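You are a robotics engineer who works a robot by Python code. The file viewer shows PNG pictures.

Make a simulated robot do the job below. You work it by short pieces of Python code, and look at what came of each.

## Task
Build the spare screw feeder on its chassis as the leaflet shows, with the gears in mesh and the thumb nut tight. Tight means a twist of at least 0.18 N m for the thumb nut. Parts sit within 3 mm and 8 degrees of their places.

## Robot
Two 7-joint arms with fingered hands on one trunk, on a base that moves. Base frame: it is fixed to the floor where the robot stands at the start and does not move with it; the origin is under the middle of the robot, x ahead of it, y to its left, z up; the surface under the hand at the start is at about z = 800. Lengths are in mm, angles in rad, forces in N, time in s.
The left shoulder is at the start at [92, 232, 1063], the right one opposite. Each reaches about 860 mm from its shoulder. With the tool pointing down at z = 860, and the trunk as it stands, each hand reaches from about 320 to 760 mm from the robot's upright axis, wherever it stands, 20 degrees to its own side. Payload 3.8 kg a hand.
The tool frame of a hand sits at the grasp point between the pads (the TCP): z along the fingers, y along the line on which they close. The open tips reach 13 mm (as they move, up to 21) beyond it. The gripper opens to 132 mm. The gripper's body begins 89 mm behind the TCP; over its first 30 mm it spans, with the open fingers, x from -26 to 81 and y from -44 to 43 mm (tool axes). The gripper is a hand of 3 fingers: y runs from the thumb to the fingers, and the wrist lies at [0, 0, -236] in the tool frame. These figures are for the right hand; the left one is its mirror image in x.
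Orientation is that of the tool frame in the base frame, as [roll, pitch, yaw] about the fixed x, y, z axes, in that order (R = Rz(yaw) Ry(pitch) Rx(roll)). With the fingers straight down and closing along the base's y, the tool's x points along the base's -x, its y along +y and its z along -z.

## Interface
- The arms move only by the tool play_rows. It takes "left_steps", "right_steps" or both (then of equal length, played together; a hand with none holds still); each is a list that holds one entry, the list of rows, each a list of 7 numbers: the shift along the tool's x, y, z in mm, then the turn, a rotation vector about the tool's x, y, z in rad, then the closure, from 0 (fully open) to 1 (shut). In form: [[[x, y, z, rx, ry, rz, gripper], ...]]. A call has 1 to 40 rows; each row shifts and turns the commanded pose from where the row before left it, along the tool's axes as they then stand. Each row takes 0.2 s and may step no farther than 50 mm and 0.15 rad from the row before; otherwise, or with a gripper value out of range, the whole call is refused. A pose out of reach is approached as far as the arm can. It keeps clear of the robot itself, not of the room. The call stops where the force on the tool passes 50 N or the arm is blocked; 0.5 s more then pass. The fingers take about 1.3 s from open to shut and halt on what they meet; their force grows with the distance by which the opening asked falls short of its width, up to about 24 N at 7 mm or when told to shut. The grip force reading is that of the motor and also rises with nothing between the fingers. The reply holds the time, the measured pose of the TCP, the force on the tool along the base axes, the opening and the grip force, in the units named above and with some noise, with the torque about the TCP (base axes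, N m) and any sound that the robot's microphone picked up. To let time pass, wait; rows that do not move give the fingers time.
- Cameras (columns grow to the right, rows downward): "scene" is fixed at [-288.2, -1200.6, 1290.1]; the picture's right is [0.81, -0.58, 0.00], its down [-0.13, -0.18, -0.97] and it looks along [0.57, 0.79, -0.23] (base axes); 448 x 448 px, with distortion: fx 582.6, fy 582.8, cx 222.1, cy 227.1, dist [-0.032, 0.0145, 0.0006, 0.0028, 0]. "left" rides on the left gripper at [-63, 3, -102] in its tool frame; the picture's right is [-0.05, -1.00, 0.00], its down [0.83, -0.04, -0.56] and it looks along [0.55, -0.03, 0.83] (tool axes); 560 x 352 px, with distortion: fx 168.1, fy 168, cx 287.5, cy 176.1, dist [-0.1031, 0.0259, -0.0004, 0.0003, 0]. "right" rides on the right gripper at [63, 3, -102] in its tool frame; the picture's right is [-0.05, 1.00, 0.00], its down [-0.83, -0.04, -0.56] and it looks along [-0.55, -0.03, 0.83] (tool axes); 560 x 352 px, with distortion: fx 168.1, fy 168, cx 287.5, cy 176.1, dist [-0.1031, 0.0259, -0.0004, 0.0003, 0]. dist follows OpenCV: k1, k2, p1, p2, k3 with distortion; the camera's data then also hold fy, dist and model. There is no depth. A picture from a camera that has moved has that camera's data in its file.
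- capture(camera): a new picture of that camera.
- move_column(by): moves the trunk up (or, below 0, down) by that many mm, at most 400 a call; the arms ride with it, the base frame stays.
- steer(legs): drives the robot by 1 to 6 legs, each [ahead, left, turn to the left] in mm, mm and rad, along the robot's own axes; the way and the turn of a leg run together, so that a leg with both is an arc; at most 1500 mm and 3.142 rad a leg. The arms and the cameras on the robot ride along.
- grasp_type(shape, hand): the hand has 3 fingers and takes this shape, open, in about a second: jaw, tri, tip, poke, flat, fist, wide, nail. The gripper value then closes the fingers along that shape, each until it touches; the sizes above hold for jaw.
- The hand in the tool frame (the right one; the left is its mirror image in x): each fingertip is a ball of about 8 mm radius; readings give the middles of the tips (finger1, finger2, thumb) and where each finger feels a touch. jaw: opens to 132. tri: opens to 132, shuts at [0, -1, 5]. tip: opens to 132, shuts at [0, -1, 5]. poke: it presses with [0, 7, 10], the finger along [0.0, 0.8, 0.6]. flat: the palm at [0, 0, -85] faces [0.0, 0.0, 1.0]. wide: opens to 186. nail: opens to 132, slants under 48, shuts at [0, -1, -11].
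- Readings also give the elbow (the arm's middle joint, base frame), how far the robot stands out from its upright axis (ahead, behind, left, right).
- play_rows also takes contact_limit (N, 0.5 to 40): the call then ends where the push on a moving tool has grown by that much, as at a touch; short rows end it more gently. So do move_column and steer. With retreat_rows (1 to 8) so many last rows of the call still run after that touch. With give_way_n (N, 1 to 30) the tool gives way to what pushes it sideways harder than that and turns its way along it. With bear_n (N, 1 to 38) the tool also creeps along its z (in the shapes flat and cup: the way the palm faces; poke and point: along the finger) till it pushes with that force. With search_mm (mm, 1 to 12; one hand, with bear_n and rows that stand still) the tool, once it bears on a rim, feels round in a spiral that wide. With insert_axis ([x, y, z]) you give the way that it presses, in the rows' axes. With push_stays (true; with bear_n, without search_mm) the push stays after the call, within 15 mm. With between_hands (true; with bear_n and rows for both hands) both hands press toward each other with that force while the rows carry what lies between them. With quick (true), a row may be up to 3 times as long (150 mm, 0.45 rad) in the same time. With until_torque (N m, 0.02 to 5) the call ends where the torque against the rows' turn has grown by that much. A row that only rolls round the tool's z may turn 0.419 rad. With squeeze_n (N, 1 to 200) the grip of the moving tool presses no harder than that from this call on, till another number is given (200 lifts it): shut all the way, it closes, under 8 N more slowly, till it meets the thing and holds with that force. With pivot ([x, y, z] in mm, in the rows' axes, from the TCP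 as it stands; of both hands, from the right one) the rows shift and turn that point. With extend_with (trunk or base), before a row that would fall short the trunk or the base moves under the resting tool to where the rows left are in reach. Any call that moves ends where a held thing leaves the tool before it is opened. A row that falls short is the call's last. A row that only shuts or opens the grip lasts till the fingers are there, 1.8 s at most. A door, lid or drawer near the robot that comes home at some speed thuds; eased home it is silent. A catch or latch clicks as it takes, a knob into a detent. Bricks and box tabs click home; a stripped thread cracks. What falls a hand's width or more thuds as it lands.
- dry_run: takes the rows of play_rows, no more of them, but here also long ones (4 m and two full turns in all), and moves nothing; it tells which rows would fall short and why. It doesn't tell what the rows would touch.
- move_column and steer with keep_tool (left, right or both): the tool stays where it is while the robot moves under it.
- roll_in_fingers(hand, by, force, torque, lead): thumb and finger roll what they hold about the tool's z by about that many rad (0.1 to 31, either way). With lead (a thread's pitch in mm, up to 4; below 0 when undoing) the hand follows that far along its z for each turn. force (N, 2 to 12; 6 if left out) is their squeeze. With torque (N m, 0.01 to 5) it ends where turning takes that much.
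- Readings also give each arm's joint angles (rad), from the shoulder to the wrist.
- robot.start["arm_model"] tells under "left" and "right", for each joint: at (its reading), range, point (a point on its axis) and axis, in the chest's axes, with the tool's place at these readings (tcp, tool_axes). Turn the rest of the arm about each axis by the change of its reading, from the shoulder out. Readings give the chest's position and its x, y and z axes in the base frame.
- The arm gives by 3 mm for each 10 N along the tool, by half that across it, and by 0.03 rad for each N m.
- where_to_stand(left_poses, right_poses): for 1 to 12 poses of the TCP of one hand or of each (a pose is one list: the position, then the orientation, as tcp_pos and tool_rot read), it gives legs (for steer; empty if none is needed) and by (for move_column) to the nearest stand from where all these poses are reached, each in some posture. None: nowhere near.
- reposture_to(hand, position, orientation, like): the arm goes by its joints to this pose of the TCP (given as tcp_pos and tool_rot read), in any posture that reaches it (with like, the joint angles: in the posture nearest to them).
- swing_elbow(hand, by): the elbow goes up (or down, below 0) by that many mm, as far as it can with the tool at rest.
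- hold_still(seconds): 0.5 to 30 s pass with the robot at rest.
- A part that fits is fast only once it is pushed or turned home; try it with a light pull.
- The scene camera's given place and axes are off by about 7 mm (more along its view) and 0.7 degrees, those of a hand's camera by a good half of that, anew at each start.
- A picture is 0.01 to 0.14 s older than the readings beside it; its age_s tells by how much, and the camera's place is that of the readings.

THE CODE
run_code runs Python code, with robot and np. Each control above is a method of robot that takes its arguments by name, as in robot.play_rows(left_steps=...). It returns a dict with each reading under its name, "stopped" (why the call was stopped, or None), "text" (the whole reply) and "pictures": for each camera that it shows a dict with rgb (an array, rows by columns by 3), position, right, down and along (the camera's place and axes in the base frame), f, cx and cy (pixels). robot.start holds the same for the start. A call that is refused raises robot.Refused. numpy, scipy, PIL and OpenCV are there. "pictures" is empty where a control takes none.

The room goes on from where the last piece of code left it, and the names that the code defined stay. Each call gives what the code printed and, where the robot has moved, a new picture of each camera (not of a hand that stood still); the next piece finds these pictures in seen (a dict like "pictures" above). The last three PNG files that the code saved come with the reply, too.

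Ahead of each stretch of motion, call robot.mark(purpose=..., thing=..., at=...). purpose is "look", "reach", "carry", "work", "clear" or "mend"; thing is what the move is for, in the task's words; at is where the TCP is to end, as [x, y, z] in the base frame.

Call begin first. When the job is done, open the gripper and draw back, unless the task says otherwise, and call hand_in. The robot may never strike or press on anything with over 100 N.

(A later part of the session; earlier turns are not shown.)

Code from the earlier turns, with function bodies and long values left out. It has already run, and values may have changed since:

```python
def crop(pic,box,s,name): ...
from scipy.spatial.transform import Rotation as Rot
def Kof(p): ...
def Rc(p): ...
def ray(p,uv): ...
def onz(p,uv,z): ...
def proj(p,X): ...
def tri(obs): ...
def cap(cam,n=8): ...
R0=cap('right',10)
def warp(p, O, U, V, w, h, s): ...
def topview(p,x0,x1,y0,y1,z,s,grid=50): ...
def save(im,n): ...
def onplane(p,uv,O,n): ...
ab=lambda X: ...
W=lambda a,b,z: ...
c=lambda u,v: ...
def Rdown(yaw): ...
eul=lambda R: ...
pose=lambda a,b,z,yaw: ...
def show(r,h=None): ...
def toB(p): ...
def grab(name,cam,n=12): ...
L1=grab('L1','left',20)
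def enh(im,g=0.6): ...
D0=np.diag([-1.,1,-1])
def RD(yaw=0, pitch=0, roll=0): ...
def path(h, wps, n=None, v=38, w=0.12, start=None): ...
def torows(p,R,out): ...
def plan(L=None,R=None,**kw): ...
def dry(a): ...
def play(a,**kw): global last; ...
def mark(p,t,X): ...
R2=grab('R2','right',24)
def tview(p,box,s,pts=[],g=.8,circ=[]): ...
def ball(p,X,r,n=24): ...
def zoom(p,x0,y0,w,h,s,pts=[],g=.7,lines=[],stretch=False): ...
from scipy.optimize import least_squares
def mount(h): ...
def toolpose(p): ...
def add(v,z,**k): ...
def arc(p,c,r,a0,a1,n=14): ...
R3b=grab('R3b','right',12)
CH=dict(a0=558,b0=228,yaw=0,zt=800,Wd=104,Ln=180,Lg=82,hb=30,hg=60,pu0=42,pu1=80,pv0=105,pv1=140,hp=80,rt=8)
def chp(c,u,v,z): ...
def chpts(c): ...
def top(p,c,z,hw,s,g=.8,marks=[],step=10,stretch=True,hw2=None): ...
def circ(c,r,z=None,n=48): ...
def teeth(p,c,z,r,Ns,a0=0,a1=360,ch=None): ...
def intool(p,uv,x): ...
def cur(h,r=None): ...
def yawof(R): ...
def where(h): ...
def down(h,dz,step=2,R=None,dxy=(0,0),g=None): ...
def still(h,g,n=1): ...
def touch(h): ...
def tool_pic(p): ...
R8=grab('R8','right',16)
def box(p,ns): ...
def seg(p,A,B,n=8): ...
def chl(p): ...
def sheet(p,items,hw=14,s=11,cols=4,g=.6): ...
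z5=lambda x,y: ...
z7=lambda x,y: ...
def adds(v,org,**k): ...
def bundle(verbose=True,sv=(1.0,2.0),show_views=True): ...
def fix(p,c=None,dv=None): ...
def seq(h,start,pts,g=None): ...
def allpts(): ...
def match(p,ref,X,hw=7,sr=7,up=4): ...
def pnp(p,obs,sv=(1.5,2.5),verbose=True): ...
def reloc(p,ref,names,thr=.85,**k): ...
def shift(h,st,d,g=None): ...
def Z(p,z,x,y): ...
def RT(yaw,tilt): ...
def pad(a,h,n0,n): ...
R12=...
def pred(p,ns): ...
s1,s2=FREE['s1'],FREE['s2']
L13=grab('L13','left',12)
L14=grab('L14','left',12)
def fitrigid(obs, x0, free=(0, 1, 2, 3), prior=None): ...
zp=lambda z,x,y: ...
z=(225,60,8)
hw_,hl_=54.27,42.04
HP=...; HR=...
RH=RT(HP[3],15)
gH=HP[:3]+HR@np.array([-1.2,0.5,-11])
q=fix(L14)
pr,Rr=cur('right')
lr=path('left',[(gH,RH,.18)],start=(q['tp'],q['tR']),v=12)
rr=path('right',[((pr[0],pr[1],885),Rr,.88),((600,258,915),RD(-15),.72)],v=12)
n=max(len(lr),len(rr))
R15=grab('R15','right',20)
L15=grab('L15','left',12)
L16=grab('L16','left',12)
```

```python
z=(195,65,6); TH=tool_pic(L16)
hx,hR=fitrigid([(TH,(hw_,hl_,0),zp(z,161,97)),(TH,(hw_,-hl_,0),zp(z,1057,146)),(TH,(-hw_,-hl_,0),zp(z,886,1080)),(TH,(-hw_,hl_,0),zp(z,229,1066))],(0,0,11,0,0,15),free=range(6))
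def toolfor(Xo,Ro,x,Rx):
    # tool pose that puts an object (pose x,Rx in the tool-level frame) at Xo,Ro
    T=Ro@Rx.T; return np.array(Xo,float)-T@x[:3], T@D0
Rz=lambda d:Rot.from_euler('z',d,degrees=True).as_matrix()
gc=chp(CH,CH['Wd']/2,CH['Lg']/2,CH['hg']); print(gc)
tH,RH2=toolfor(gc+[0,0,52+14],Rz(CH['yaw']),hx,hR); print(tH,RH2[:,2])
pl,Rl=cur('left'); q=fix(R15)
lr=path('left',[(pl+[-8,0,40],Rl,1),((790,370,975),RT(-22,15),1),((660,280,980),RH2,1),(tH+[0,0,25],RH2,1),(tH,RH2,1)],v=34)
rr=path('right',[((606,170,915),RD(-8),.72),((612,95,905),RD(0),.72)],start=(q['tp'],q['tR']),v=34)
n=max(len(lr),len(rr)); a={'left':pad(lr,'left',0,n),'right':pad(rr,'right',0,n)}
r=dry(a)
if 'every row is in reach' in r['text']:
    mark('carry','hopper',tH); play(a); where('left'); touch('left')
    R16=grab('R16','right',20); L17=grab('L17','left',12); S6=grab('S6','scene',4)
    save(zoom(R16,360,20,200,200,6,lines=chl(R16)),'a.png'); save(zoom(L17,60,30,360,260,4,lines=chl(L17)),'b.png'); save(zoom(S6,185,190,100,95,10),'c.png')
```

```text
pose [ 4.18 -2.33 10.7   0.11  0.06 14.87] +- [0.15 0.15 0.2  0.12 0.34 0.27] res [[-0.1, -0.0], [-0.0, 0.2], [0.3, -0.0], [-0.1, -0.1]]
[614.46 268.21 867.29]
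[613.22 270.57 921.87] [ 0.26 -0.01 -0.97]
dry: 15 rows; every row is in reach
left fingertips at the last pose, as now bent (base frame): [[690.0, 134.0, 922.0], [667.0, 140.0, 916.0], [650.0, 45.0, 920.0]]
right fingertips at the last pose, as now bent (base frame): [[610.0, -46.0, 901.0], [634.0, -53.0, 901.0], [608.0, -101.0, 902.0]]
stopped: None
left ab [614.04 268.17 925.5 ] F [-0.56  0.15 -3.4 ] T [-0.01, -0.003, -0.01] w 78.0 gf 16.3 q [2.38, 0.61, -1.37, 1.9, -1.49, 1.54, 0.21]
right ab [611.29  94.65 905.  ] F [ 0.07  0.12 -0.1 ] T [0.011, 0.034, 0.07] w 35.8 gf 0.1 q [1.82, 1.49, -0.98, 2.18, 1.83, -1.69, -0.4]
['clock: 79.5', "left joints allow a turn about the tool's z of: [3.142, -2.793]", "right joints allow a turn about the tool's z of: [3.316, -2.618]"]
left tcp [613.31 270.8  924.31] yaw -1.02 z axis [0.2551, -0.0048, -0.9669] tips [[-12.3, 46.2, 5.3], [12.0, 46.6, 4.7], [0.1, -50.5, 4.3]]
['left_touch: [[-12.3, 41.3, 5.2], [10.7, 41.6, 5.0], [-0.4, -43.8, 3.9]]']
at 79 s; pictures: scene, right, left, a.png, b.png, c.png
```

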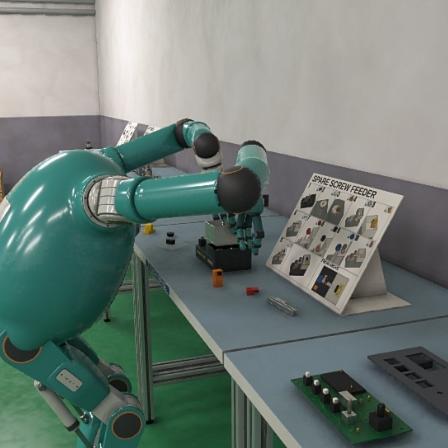

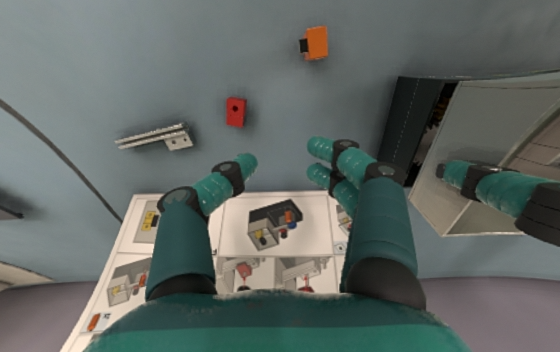

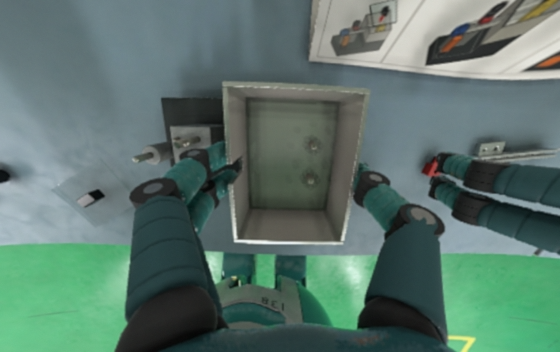

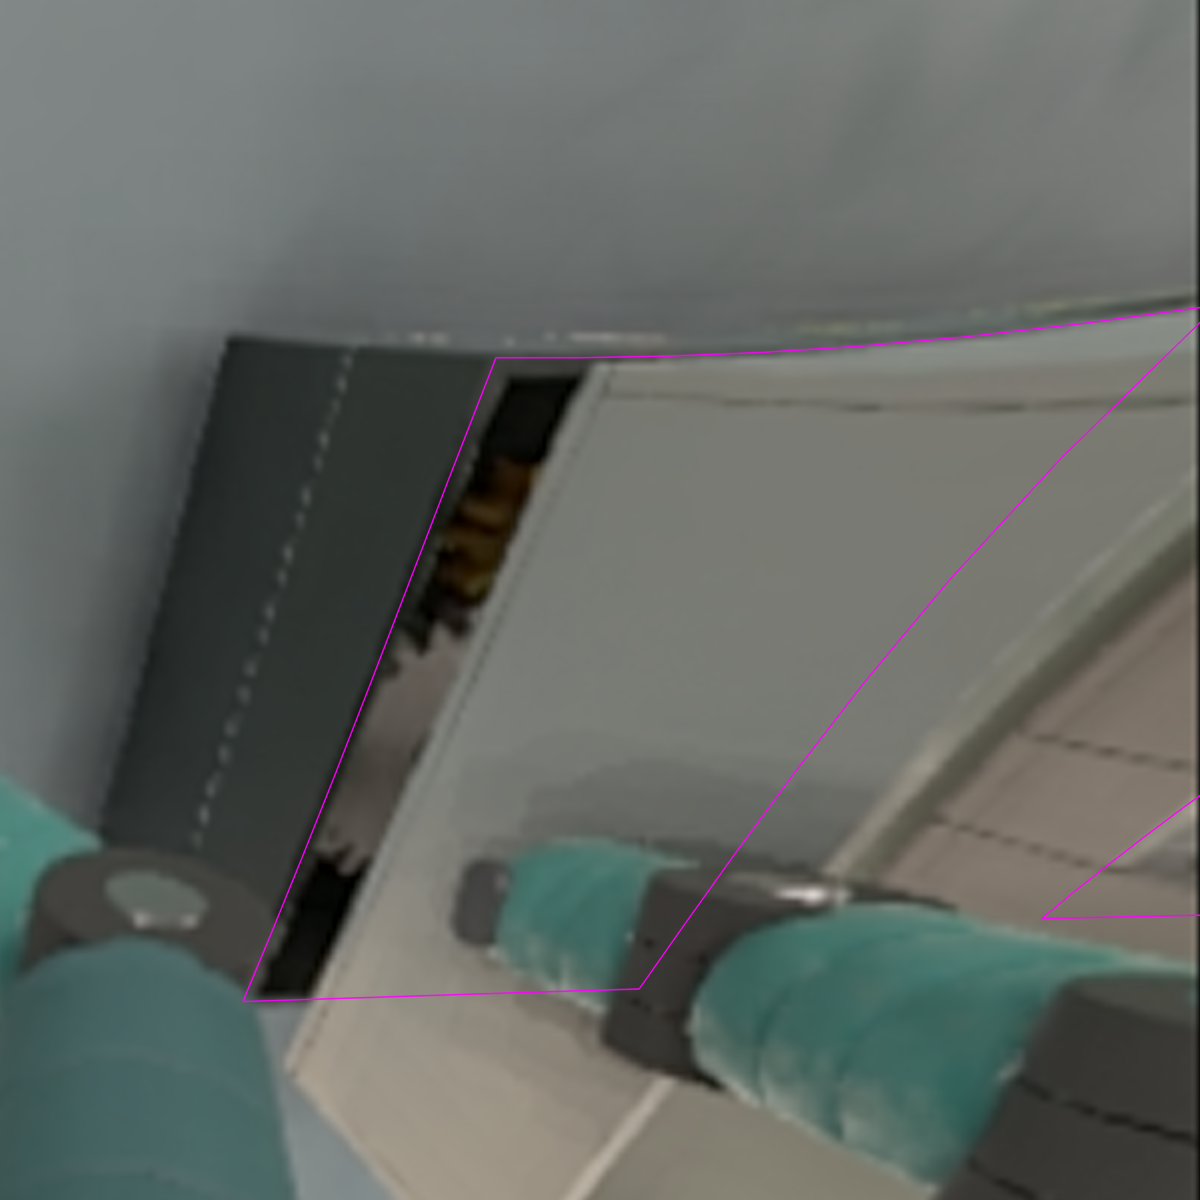

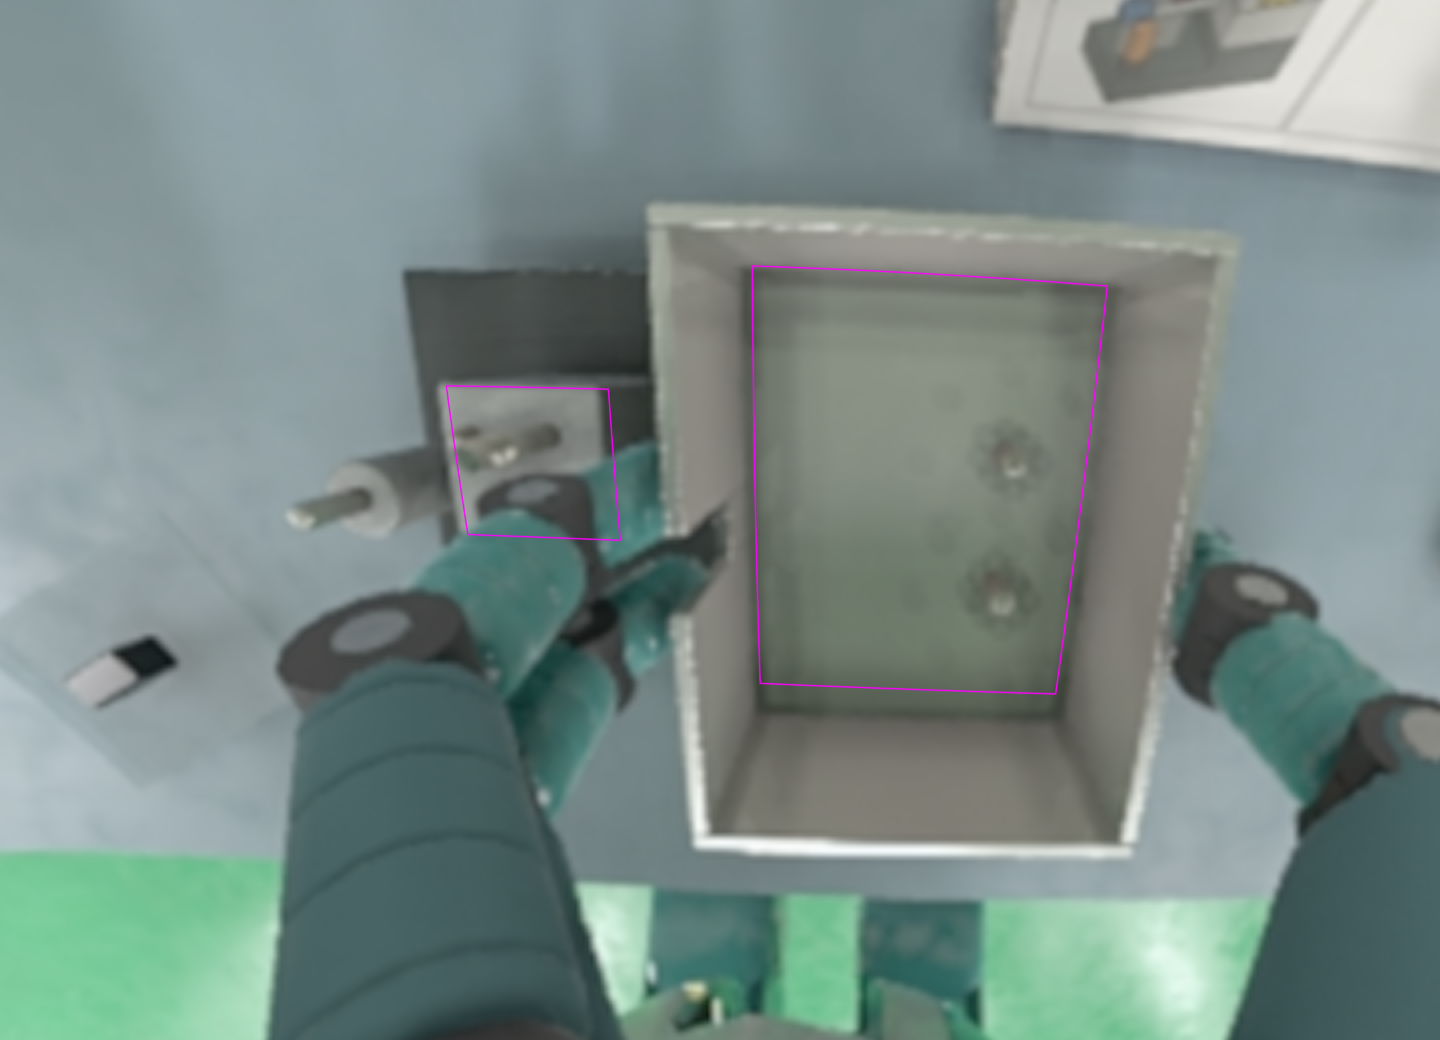

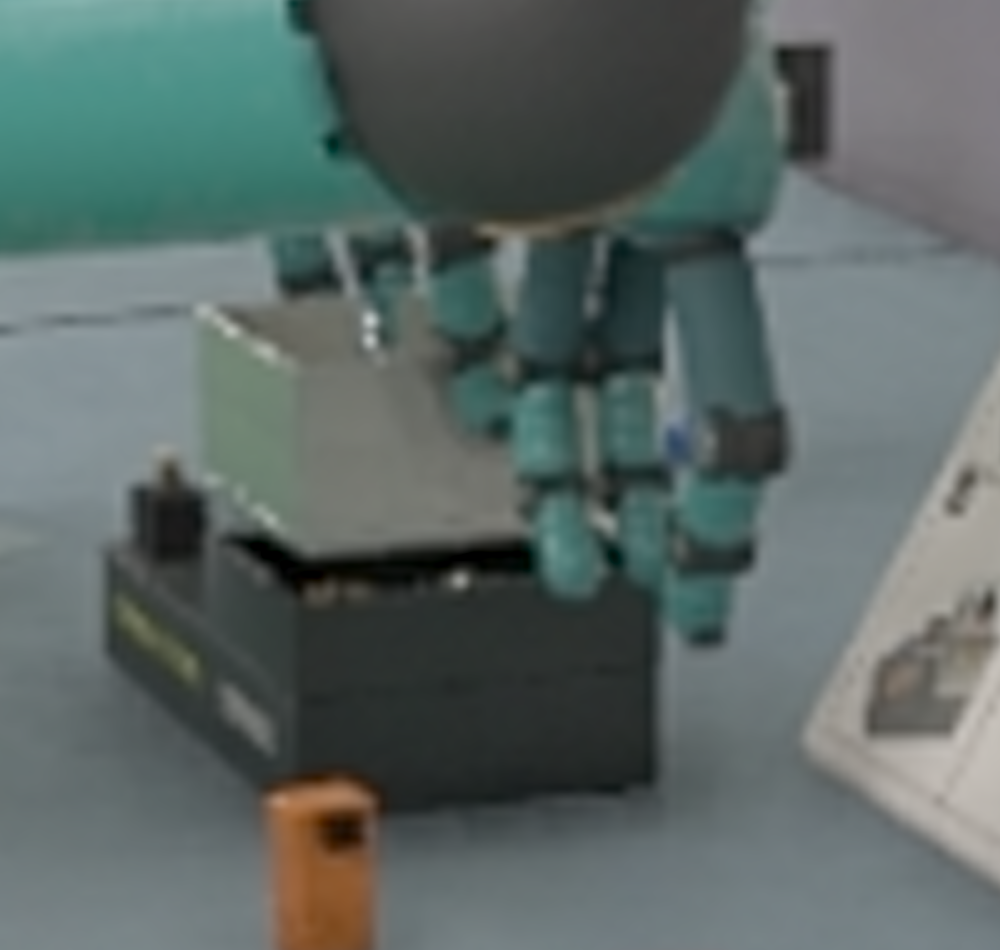

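```python
it=pred(L17,['tBL','pBL','pBR','post','stud']); it.update(C=zp(z,161,97),B=zp(z,1057,146),A=zp(z,886,1080),D=zp(z,229,1066))
im,O17=sheet(L17,it,cols=5,s=10); save(im,'a.png')
reloc(R16,R8,['bFR','tFR','gFR','gBR','red'])
z6=(360,20,6)
im,O16=sheet(R16,dict(hbF=zp(z6,590,365),hbB=zp(z6,283,1075),htB=zp(z6,490,1285))); save(im,'b.png')
```

```text
[('bFR', 1.0), ('tFR', 0.99), ('gFR', 0.98), ('gBR', 0.89), ('red', 0.98)]
dv [ 0.01  0.3  -0.37  1.73  1.61 -1.16] res [[0.1, -0.2], [0.3, -0.3], [-0.1, 0.1], [-0.6, 0.3], [0.3, 0.0]] 
 tcp [610.91  95.31 906.11] yaw -0.01 [-0.0085, -0.001, -1.0]
at 79 s; pictures: a.png, b.png
```

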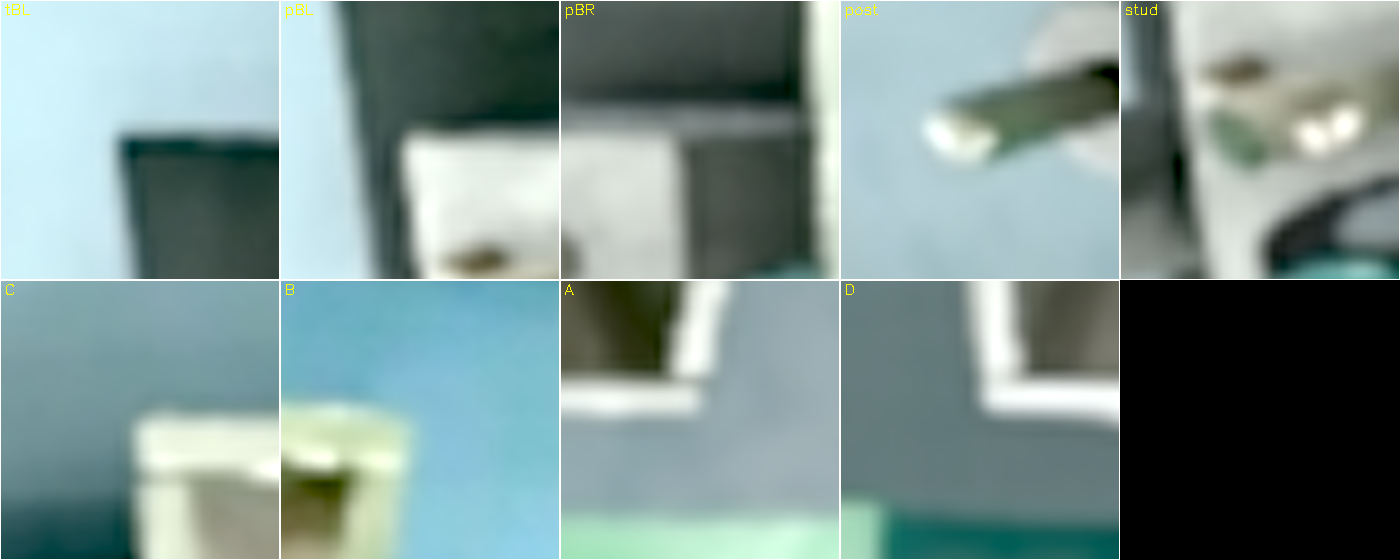

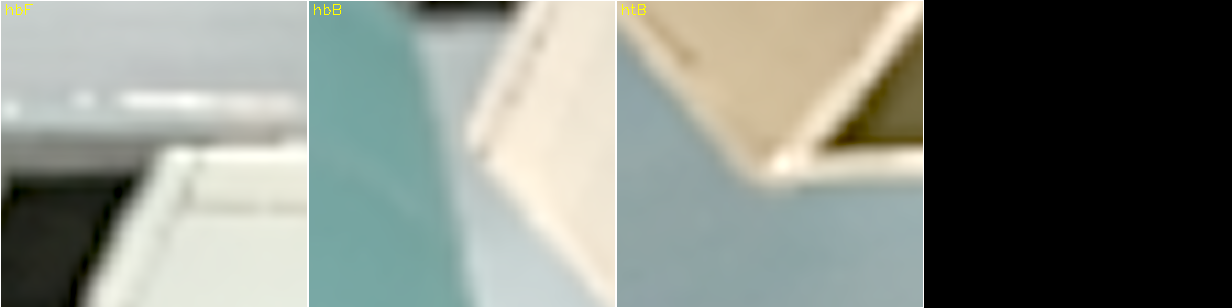

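```python
def sp(org,n,x,y): return zp(org[n],x,y)
A=allpts()
st=pnp(L17,[(A[n],sp(O17,n,*u)) for n,u in dict(tBL=(117,131),pBL=(401,131),pBR=(679,135),post=(958,136),stud=(1233,138)).items()])
ob=[(L17,(hw_,hl_,0),sp(O17,'C',133,415)),(L17,(hw_,-hl_,0),sp(O17,'B',412,418)),(L17,(-hw_,-hl_,0),sp(O17,'A',703,416)),(L17,(-hw_,hl_,0),sp(O17,'D',981,413))]
x,Rx=fitrigid(ob,(614,268,935,-1),free=range(6)); print(gc)
qr=fix(R16)
for H in [50,51,52,53]: print(H,proj(qr,x[:3]+Rx@np.array([-hw_,-hl_,-H])),sp(O16,'hbF',163,147),proj(qr,x[:3]+Rx@np.array([hw_,-hl_,-H])),sp(O16,'hbB',463,138))
print(proj(qr,x[:3]+Rx@np.array([hw_,-hl_,0])),sp(O16,'htB',762,188))
```

```text
dv [-0.59 -1.36 -0.85 -0.37  1.56  0.59] res [[0.1, 0.1], [0.1, 0.5], [0.1, -0.1], [-0.2, -0.0], [0.0, -0.3]] 
 tcp [612.71 269.43 923.46] yaw -0.99 [0.2536, -0.005, -0.9673]
pose [614.43 267.24 934.72  -0.71   0.07   0.51] +- [0.15 0.15 0.2  0.1  0.36 0.27] res [[0.1, 0.2], [0.1, -0.2], [-0.1, -0.1], [-0.2, 0.1]]
[614.46 268.21 867.29]
50 [[460.35  80.51]] [458.82  80.36] [[408.36 196.45]] [407.09 197.55]
51 [[459.1   80.43]] [458.82  80.36] [[407.83 195.84]] [407.09 197.55]
52 [[457.87  80.35]] [458.82  80.36] [[407.31 195.23]] [407.09 197.55]
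53 [[456.66  80.27]] [458.82  80.36] [[406.79 194.62]] [407.09 197.55]
[[441.95 235.8 ]] [441.27 237.09]
at 79 s; pictures: none, as the robot has not moved
```

```python
Rn=Rz(-0.4)@st[1]; t=st[0]+[-0.2,0.8,0]
pts=[(t+[0,0,-d],Rn) for d in [1.5,4,7,9.5,11.5,13,14.5,16,17.5,19]]
mark('carry','hopper',t+[0,0,-16.4])
play(seq('left',st,pts),contact_limit=6); where('left'); touch('left')
L18=grab('L18','left',12); R17=grab('R17','right',12); S7=grab('S7','scene',4)
st=reloc(L18,L17,['tBL','pBL','pBR','post'])
save(zoom(R17,360,20,200,220,5,lines=chl(R17)),'a.png'); save(zoom(S7,185,190,100,95,10),'c.png')
```

```text
stopped: stopped in row 10 (left hand): the force on the tool changed by as much as was asked; the commanded pose now lies on the row's line, as far along as the tool got
left ab [613.83 269.66 908.7 ] F [ 0.44 -0.81 -2.3 ] T [-0.041, -0.001, 0.03] w 77.8 gf 15.9 q [2.38, 0.62, -1.39, 1.92, -1.51, 1.52, 0.22]
['clock: 81.9', "left joints allow a turn about the tool's z of: [3.142, -2.793]", "stopped in row 10 (left hand): the force on the tool changed by as much as was asked; the commanded pose now lies on the row's line, as far along as the tool got"]
left tcp [613.49 271.35 907.19] yaw -1.58 z axis [0.2557, -0.0076, -0.9667] tips [[-12.3, 46.2, 5.3], [12.0, 46.6, 4.7], [0.1, -50.5, 4.3]]
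['left_touch: [[-12.0, 41.6, 5.1], [11.1, 41.7, 5.1], [0.6, -44.3, 3.9]]']
[('tBL', 1.0), ('pBL', 0.87), ('pBR', 0.98), ('post', 0.97)]
dv [-0.47  0.09 -0.99 -0.73  0.04  0.28] res [[0.2, 0.1], [-1.4, -0.3], [0.2, 0.2], [0.3, 0.0]] 
 tcp [613.03 271.44 906.2 ] yaw -1.57 [0.2556, -0.0082, -0.9667]
at 82 s; pictures: scene, left, a.png, c.png
```

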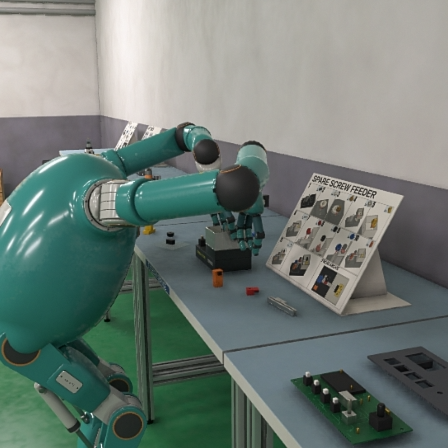

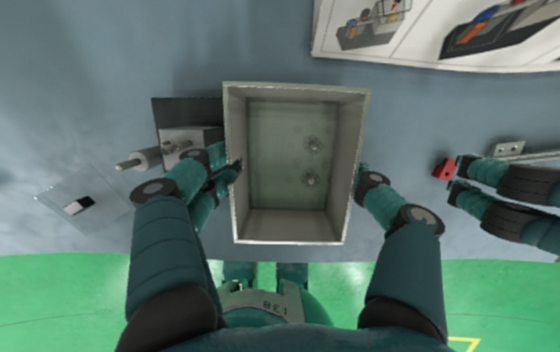

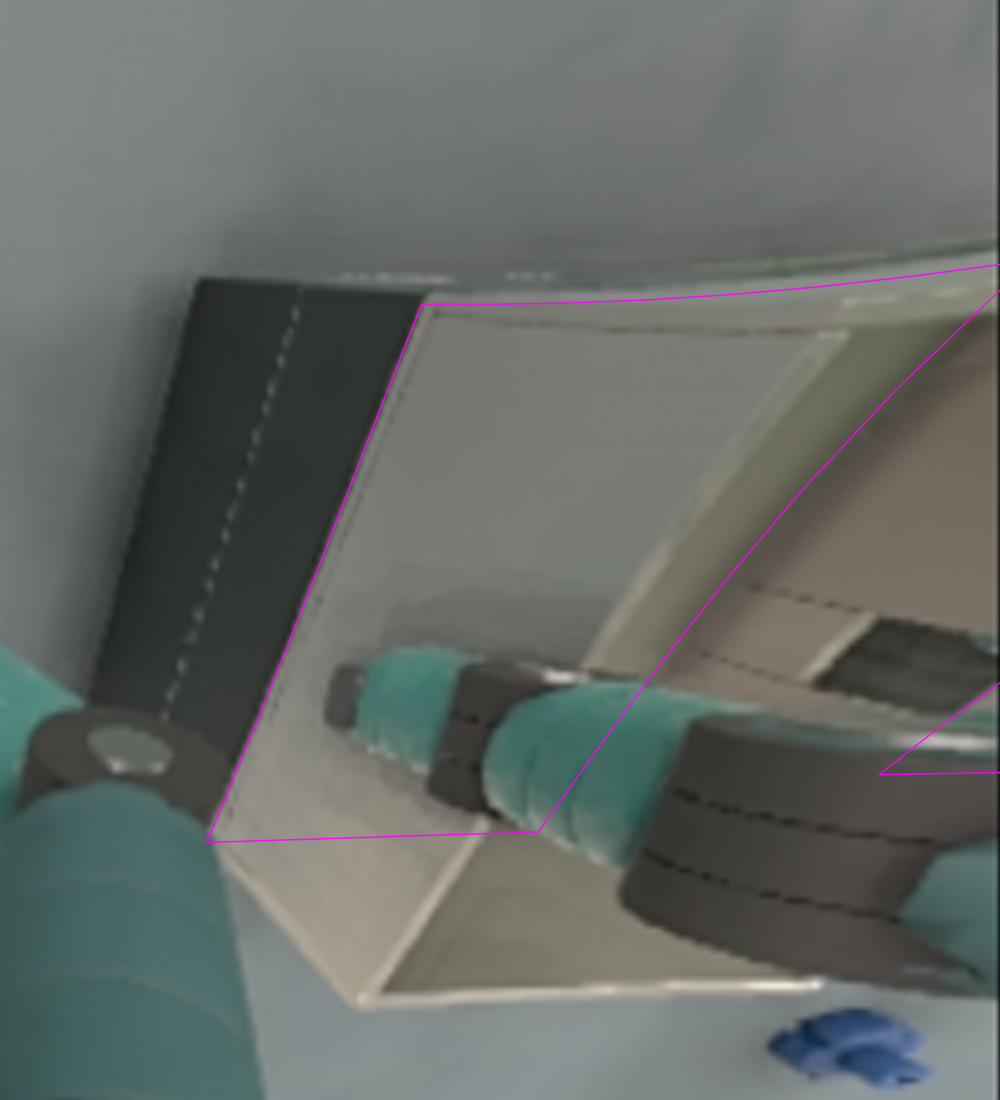

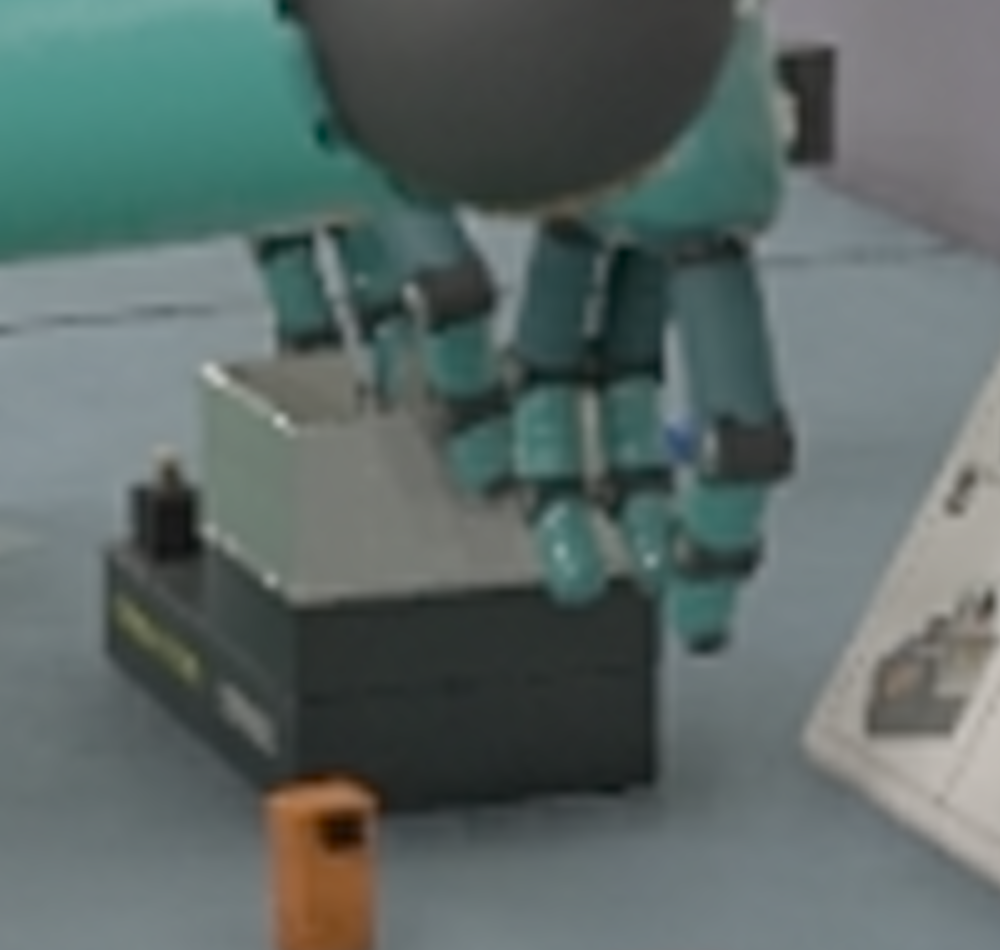

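```python
save(np.hstack([top(L1,(500,790),815,40,7),top(R3b,(612,-80),812,40,7,hw2=70)]),'a.png')
print(onz(fix(L1),(186,126),815))
mark('clear','hopper',st[0]+[-10,0,50])
d=st[1].T@np.array([0,0,-1.2])
play({'left':[[float(d[0]),float(d[1]),float(d[2]),0,0,0,1],[0,0,0,0,0,0,.32]]})
pl,Rl=cur('left')
a=plan(L=[(pl+[-6,0,45],Rl,.32),((570,450,975),RT(-15,6),.5),((510,740,925),RD(-42),.65),((497,782,885),RD(-48),.68)],R=[((612,-88,872),RD(93),.7)],v=42)
r=dry(a)
if 'every row is in reach' in r['text']:
    mark('reach','yellow scoop',(497,782,885)); play(a); where('left'); where('right')
    R18=grab('R18','right',20); L19=grab('L19','left',16)
    save(zoom(L19,230,70,120,130,8),'b.png'); save(zoom(R18,220,50,140,170,7),'c.png')
```

```text
[510.3  789.01 815.  ]
stopped: None
left ab [613.93 269.69 905.2 ] F [ 0.45 -0.5  -0.3 ] T [-0.008, 0.029, 0.02] w 89.1 gf 0.1 q [2.38, 0.62, -1.39, 1.92, -1.51, 1.52, 0.22]
['clock: 83.3', "left joints allow a turn about the tool's z of: [3.142, -2.793]"]
dry: 17 rows; every row is in reach
left fingertips at the last pose, as now bent (base frame): [[743.0, 631.0, 880.0], [731.0, 652.0, 880.0], [641.0, 594.0, 881.0]]
right fingertips at the last pose, as now bent (base frame): [[537.0, -256.0, 867.0], [543.0, -233.0, 867.0], [593.0, -256.0, 868.0]]
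stopped: None
left ab [495.75 782.13 886.4 ] F [-0.22 -0.69  0.5 ] T [0.002, 0.032, -0.01] w 42.6 gf 0.1 q [1.91, 2.34, -1.43, 2.29, -1.26, 1.44, -2.04]
right ab [612.23 -87.91 870.4 ] F [-0.03  0.1  -0.8 ] T [-0.008, 0.029, -0.01] w 37.6 gf 0.1 q [1.57, 1.94, -1.06, 2.02, 1.84, -1.44, -2.68]
['clock: 87.1', "left joints allow a turn about the tool's z of: [0.873, -5.061]", "right joints allow a turn about the tool's z of: [5.585, -0.175]"]
left tcp [494.2  783.59 885.62] yaw -47.95 z axis [-0.0026, -0.0044, -1.0] tips [[-12.0, 28.2, 5.1], [12.0, 29.3, 5.6], [0.1, -30.1, 3.8]]
right tcp [612.76 -88.57 871.15] yaw 92.78 z axis [-0.003, 0.0008, -1.0] tips [[12.3, 26.8, 4.9], [-11.2, 27.0, 4.9], [-0.7, -28.0, 4.0]]
at 87 s; pictures: scene, right, left, a.png, b.png, c.png
```

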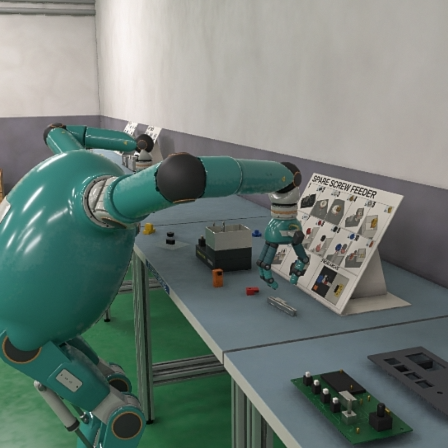

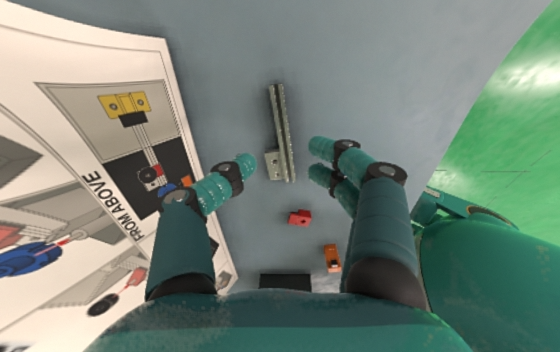

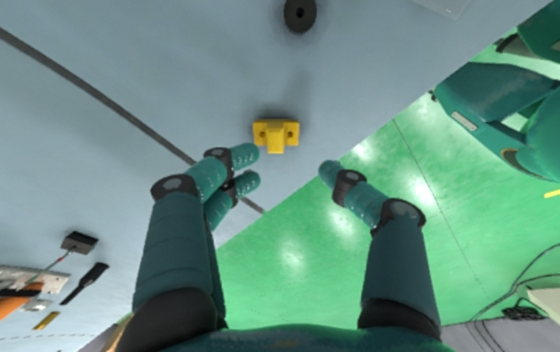

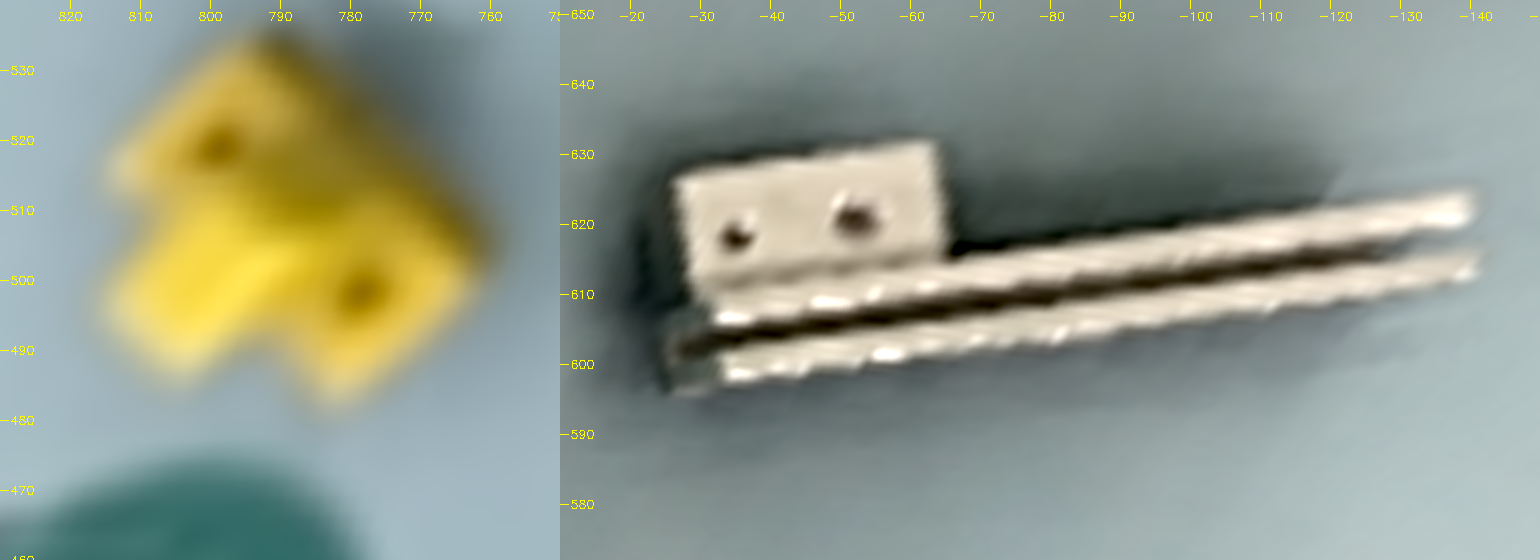

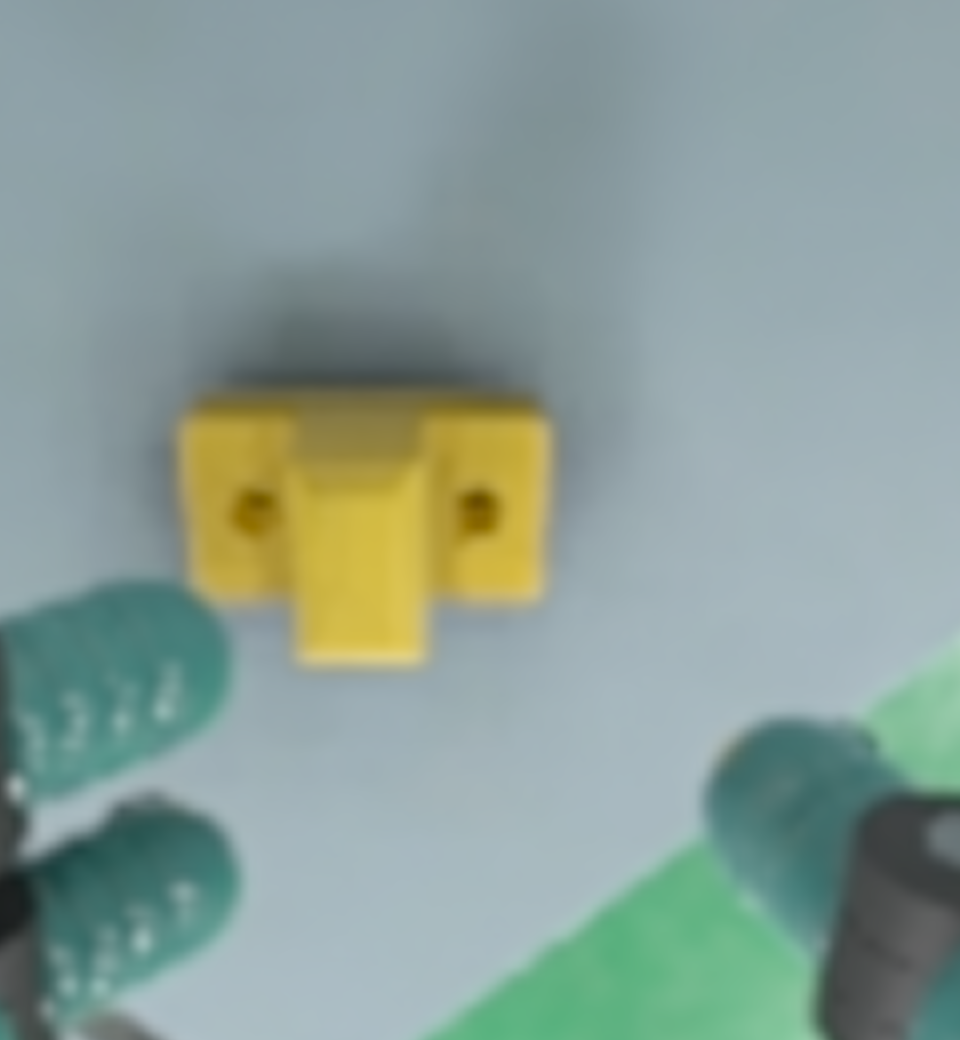

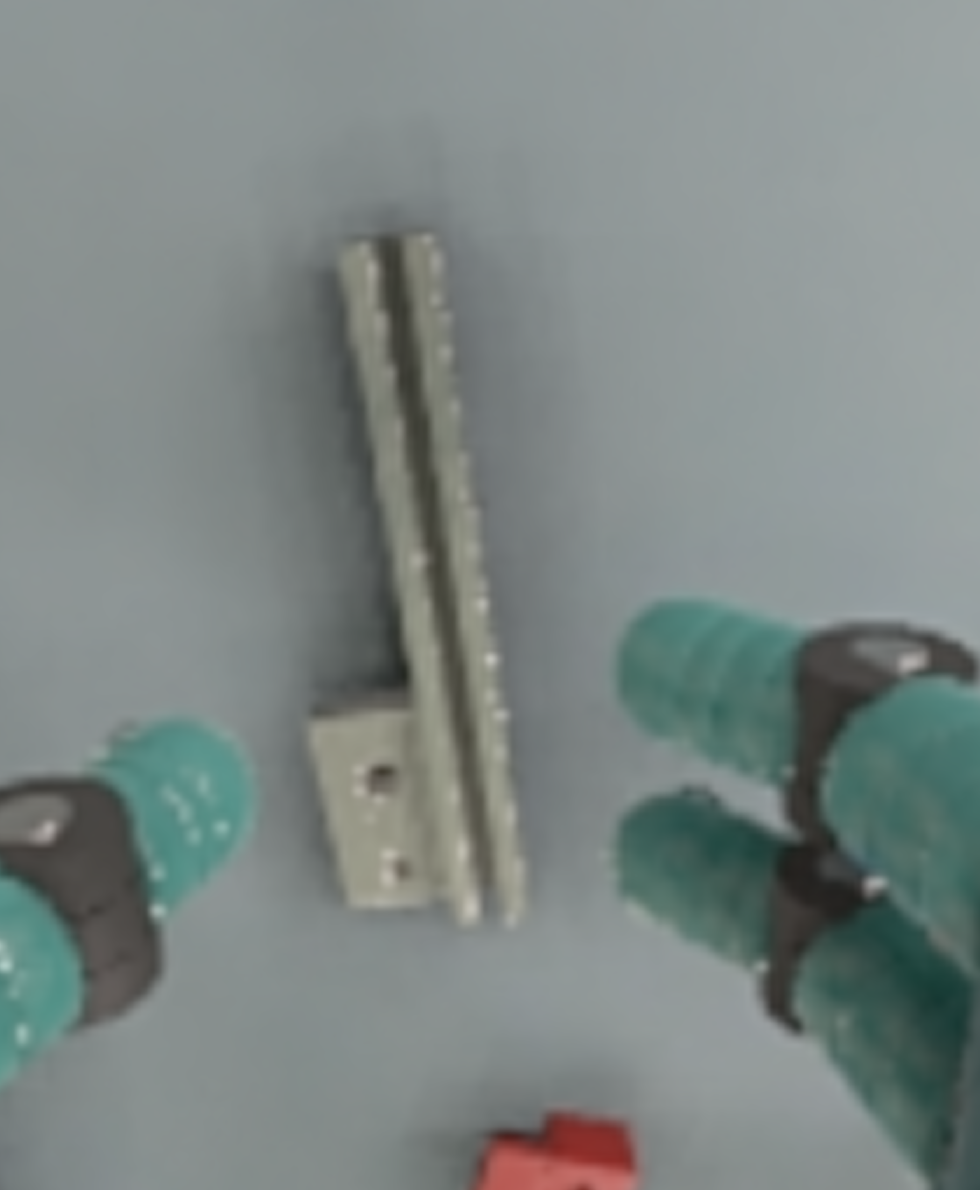

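```python
S8=grab('S8','scene',6)
save(np.hstack([zoom(L19,248,112,56,48,12,g=1.3,stretch=True),zoom(S8,138,217,22,24,24,g=1,stretch=True)]),'a.png')
save(np.hstack([zoom(R2,222,200,40,40,16,g=1,stretch=True),zoom(R18,95,85,60,40,16,g=1.2,stretch=True)]),'b.png')
save(np.hstack([zoom(L1,170,110,34,34,18,g=1.2,stretch=True),zoom(toB(R0),520,182,40,34,18,g=1.2,stretch=True)]),'c.png')
```

```text
at 87 s; pictures: a.png, b.png, c.png
```

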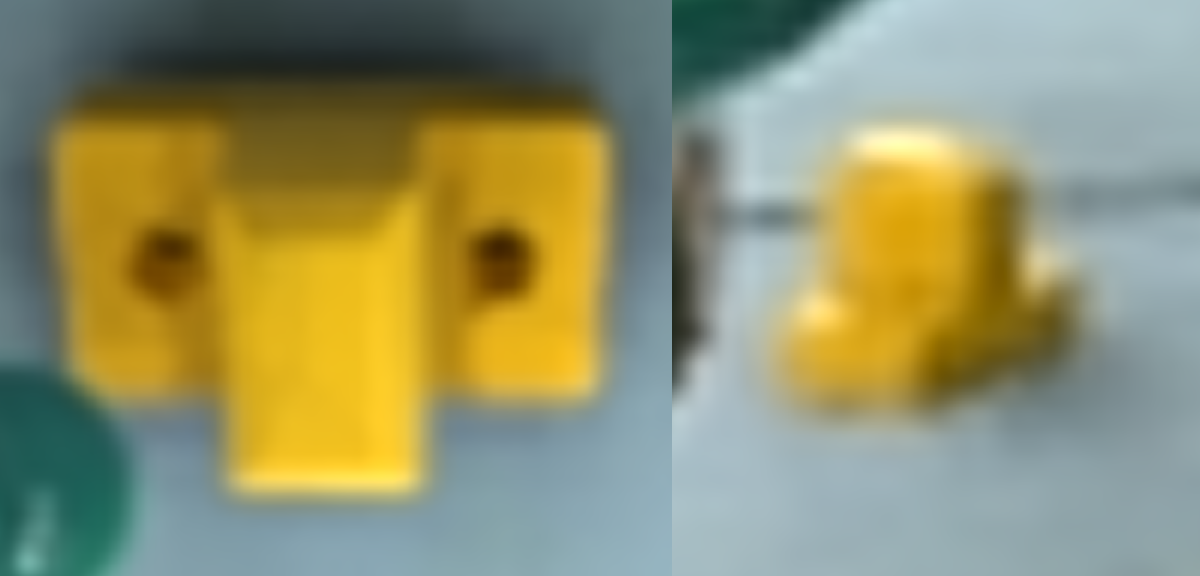

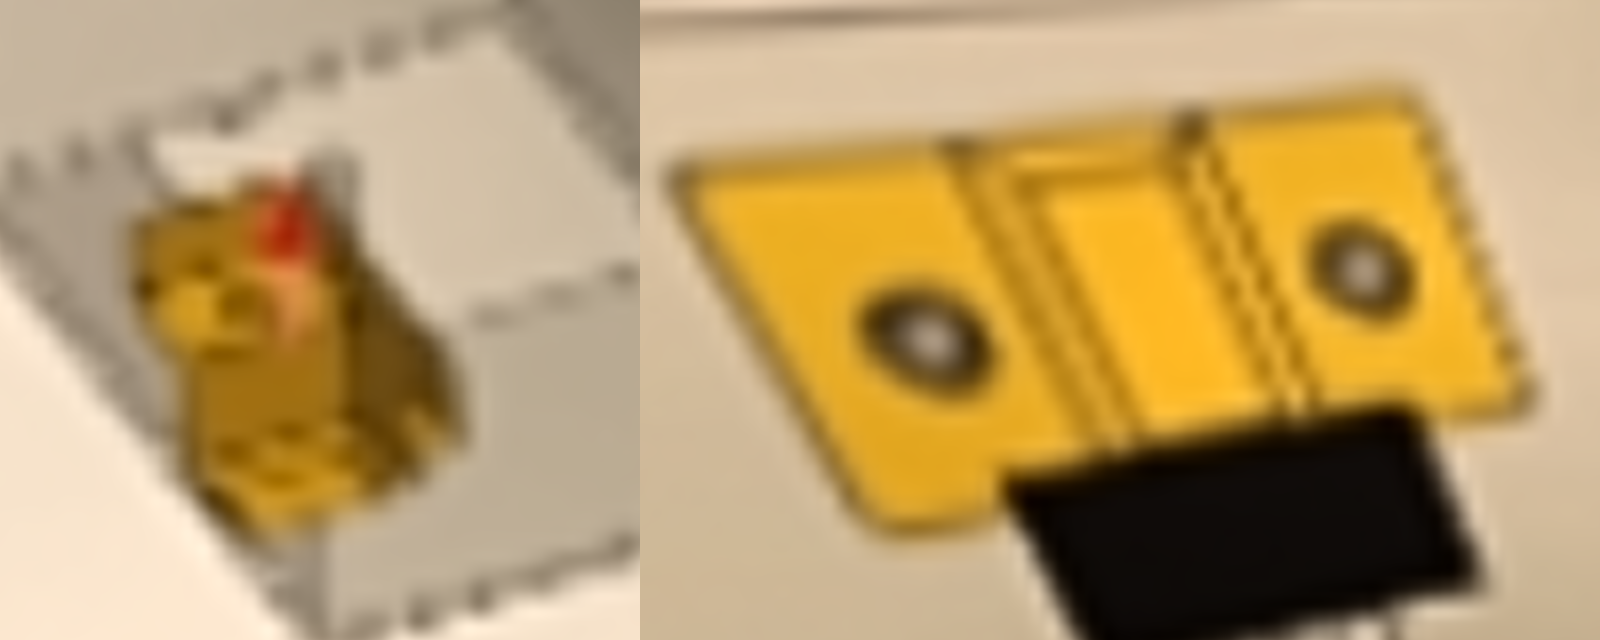

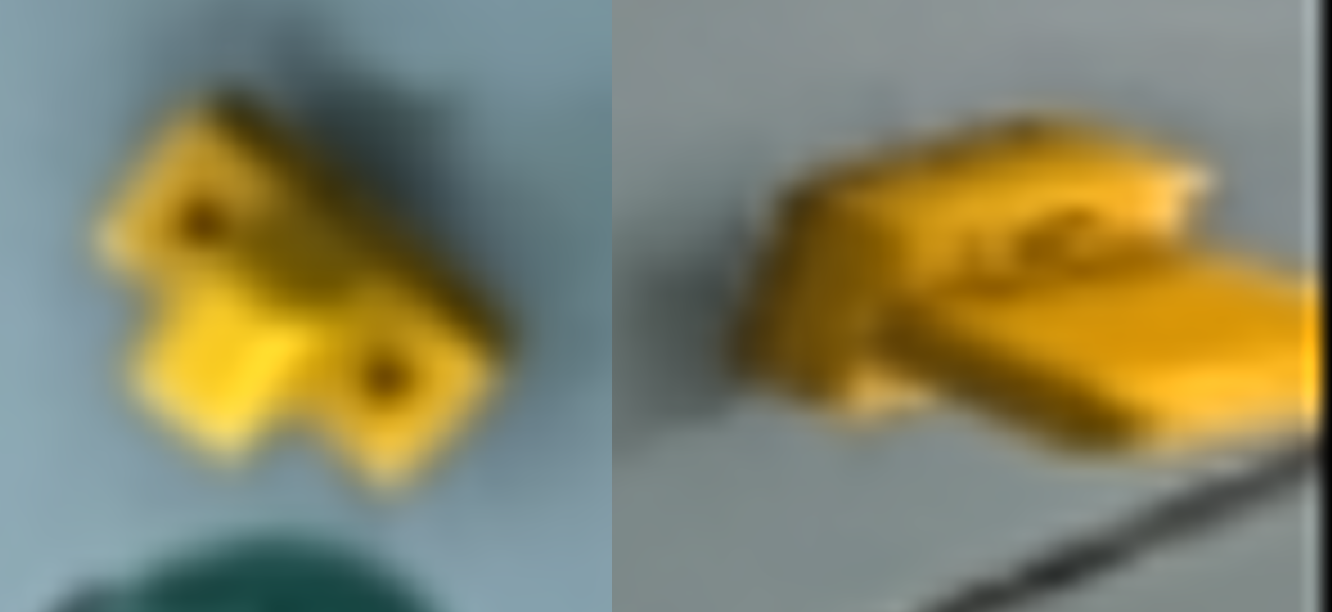

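```python
z=(248,112,12); z1=(170,110,18)
h1=tri([Z(L19,z,167,265),Z(L1,z1,200,222)]); h2=tri([Z(L19,z,502,263),Z(L1,z1,387,377)]); print(h1,h2,np.linalg.norm(h1[0]-h2[0]))
q=fix(L19)
for zz in [811,813,815]:
    c=onz(q,[zp(z,*u) for u in [(52,120),(610,120),(603,402),(167,265),(502,263)]],zz); print(zz,np.linalg.norm(c[0]-c[1]),np.linalg.norm(c[1]-c[2]),np.linalg.norm(c[3]-c[4]),(c[3]+c[4])/2,np.degrees(np.arctan2(*(c[0]-c[1])[1::-1])),np.degrees(np.arctan2(*(c[3]-c[4])[1::-1])))
for zz in [828,832,836,840]:
    c=onz(q,[zp(z,*u) for u in [(212,187),(420,187),(425,495),(225,495)]],zz); print(zz,np.linalg.norm(c[0]-c[1]),np.linalg.norm(c[1]-c[2]),c.mean(0))
# pins in the hopper
q17=fix(L17); z4=(60,30,4)
for dz in [-28,-32,-36]: print(dz,[Rx.T@(onz(q17,zp(z4,*u),x[2]+dz)-x[:3]) for u in [(1014,464),(1002,602)]])
save(zoom(L17,290,125,45,70,16,stretch=True),'a.png')
```

```text
(array([515.61, 803.43, 806.98]), [1.133475526518568, 0.5561216346180657]) (array([495.01, 780.74, 810.06]), [1.3160854916707625, 0.5983846327922884]) 30.807372009460714
811 48.21306884915237 26.342540117988886 30.004056445820737 [504.52 790.81 811.  ] 44.44945060722946 44.81782423606869
813 47.66006096941447 26.040389008231948 29.659907441521636 [504.93 790.23 813.  ] 44.449450607229615 44.81782423606894
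815 47.10705308967648 25.738237898474964 29.315758437222414 [505.35 789.64 815.  ] 44.44945060722948 44.8178242360688
828 16.474635501980124 27.02848987246428 [503.96 791.87 828.  ]
832 16.055877542470682 26.341470407526447 [504.89 790.54 832.  ]
836 15.637119582961201 25.654450942588653 [505.82 789.21 836.  ]
840 15.2183616234516 24.967431477650738 [506.75 787.88 840.  ]
-28 [array([ 15.75, -16.88, -27.84]), array([-12.74, -16.96, -28.1 ])]
-32 [array([ 15.19, -17.61, -31.85]), array([-14.18, -17.69, -32.11])]
-36 [array([ 14.63, -18.33, -35.85]), array([-15.62, -18.41, -36.12])]
at 87 s; pictures: a.png
```

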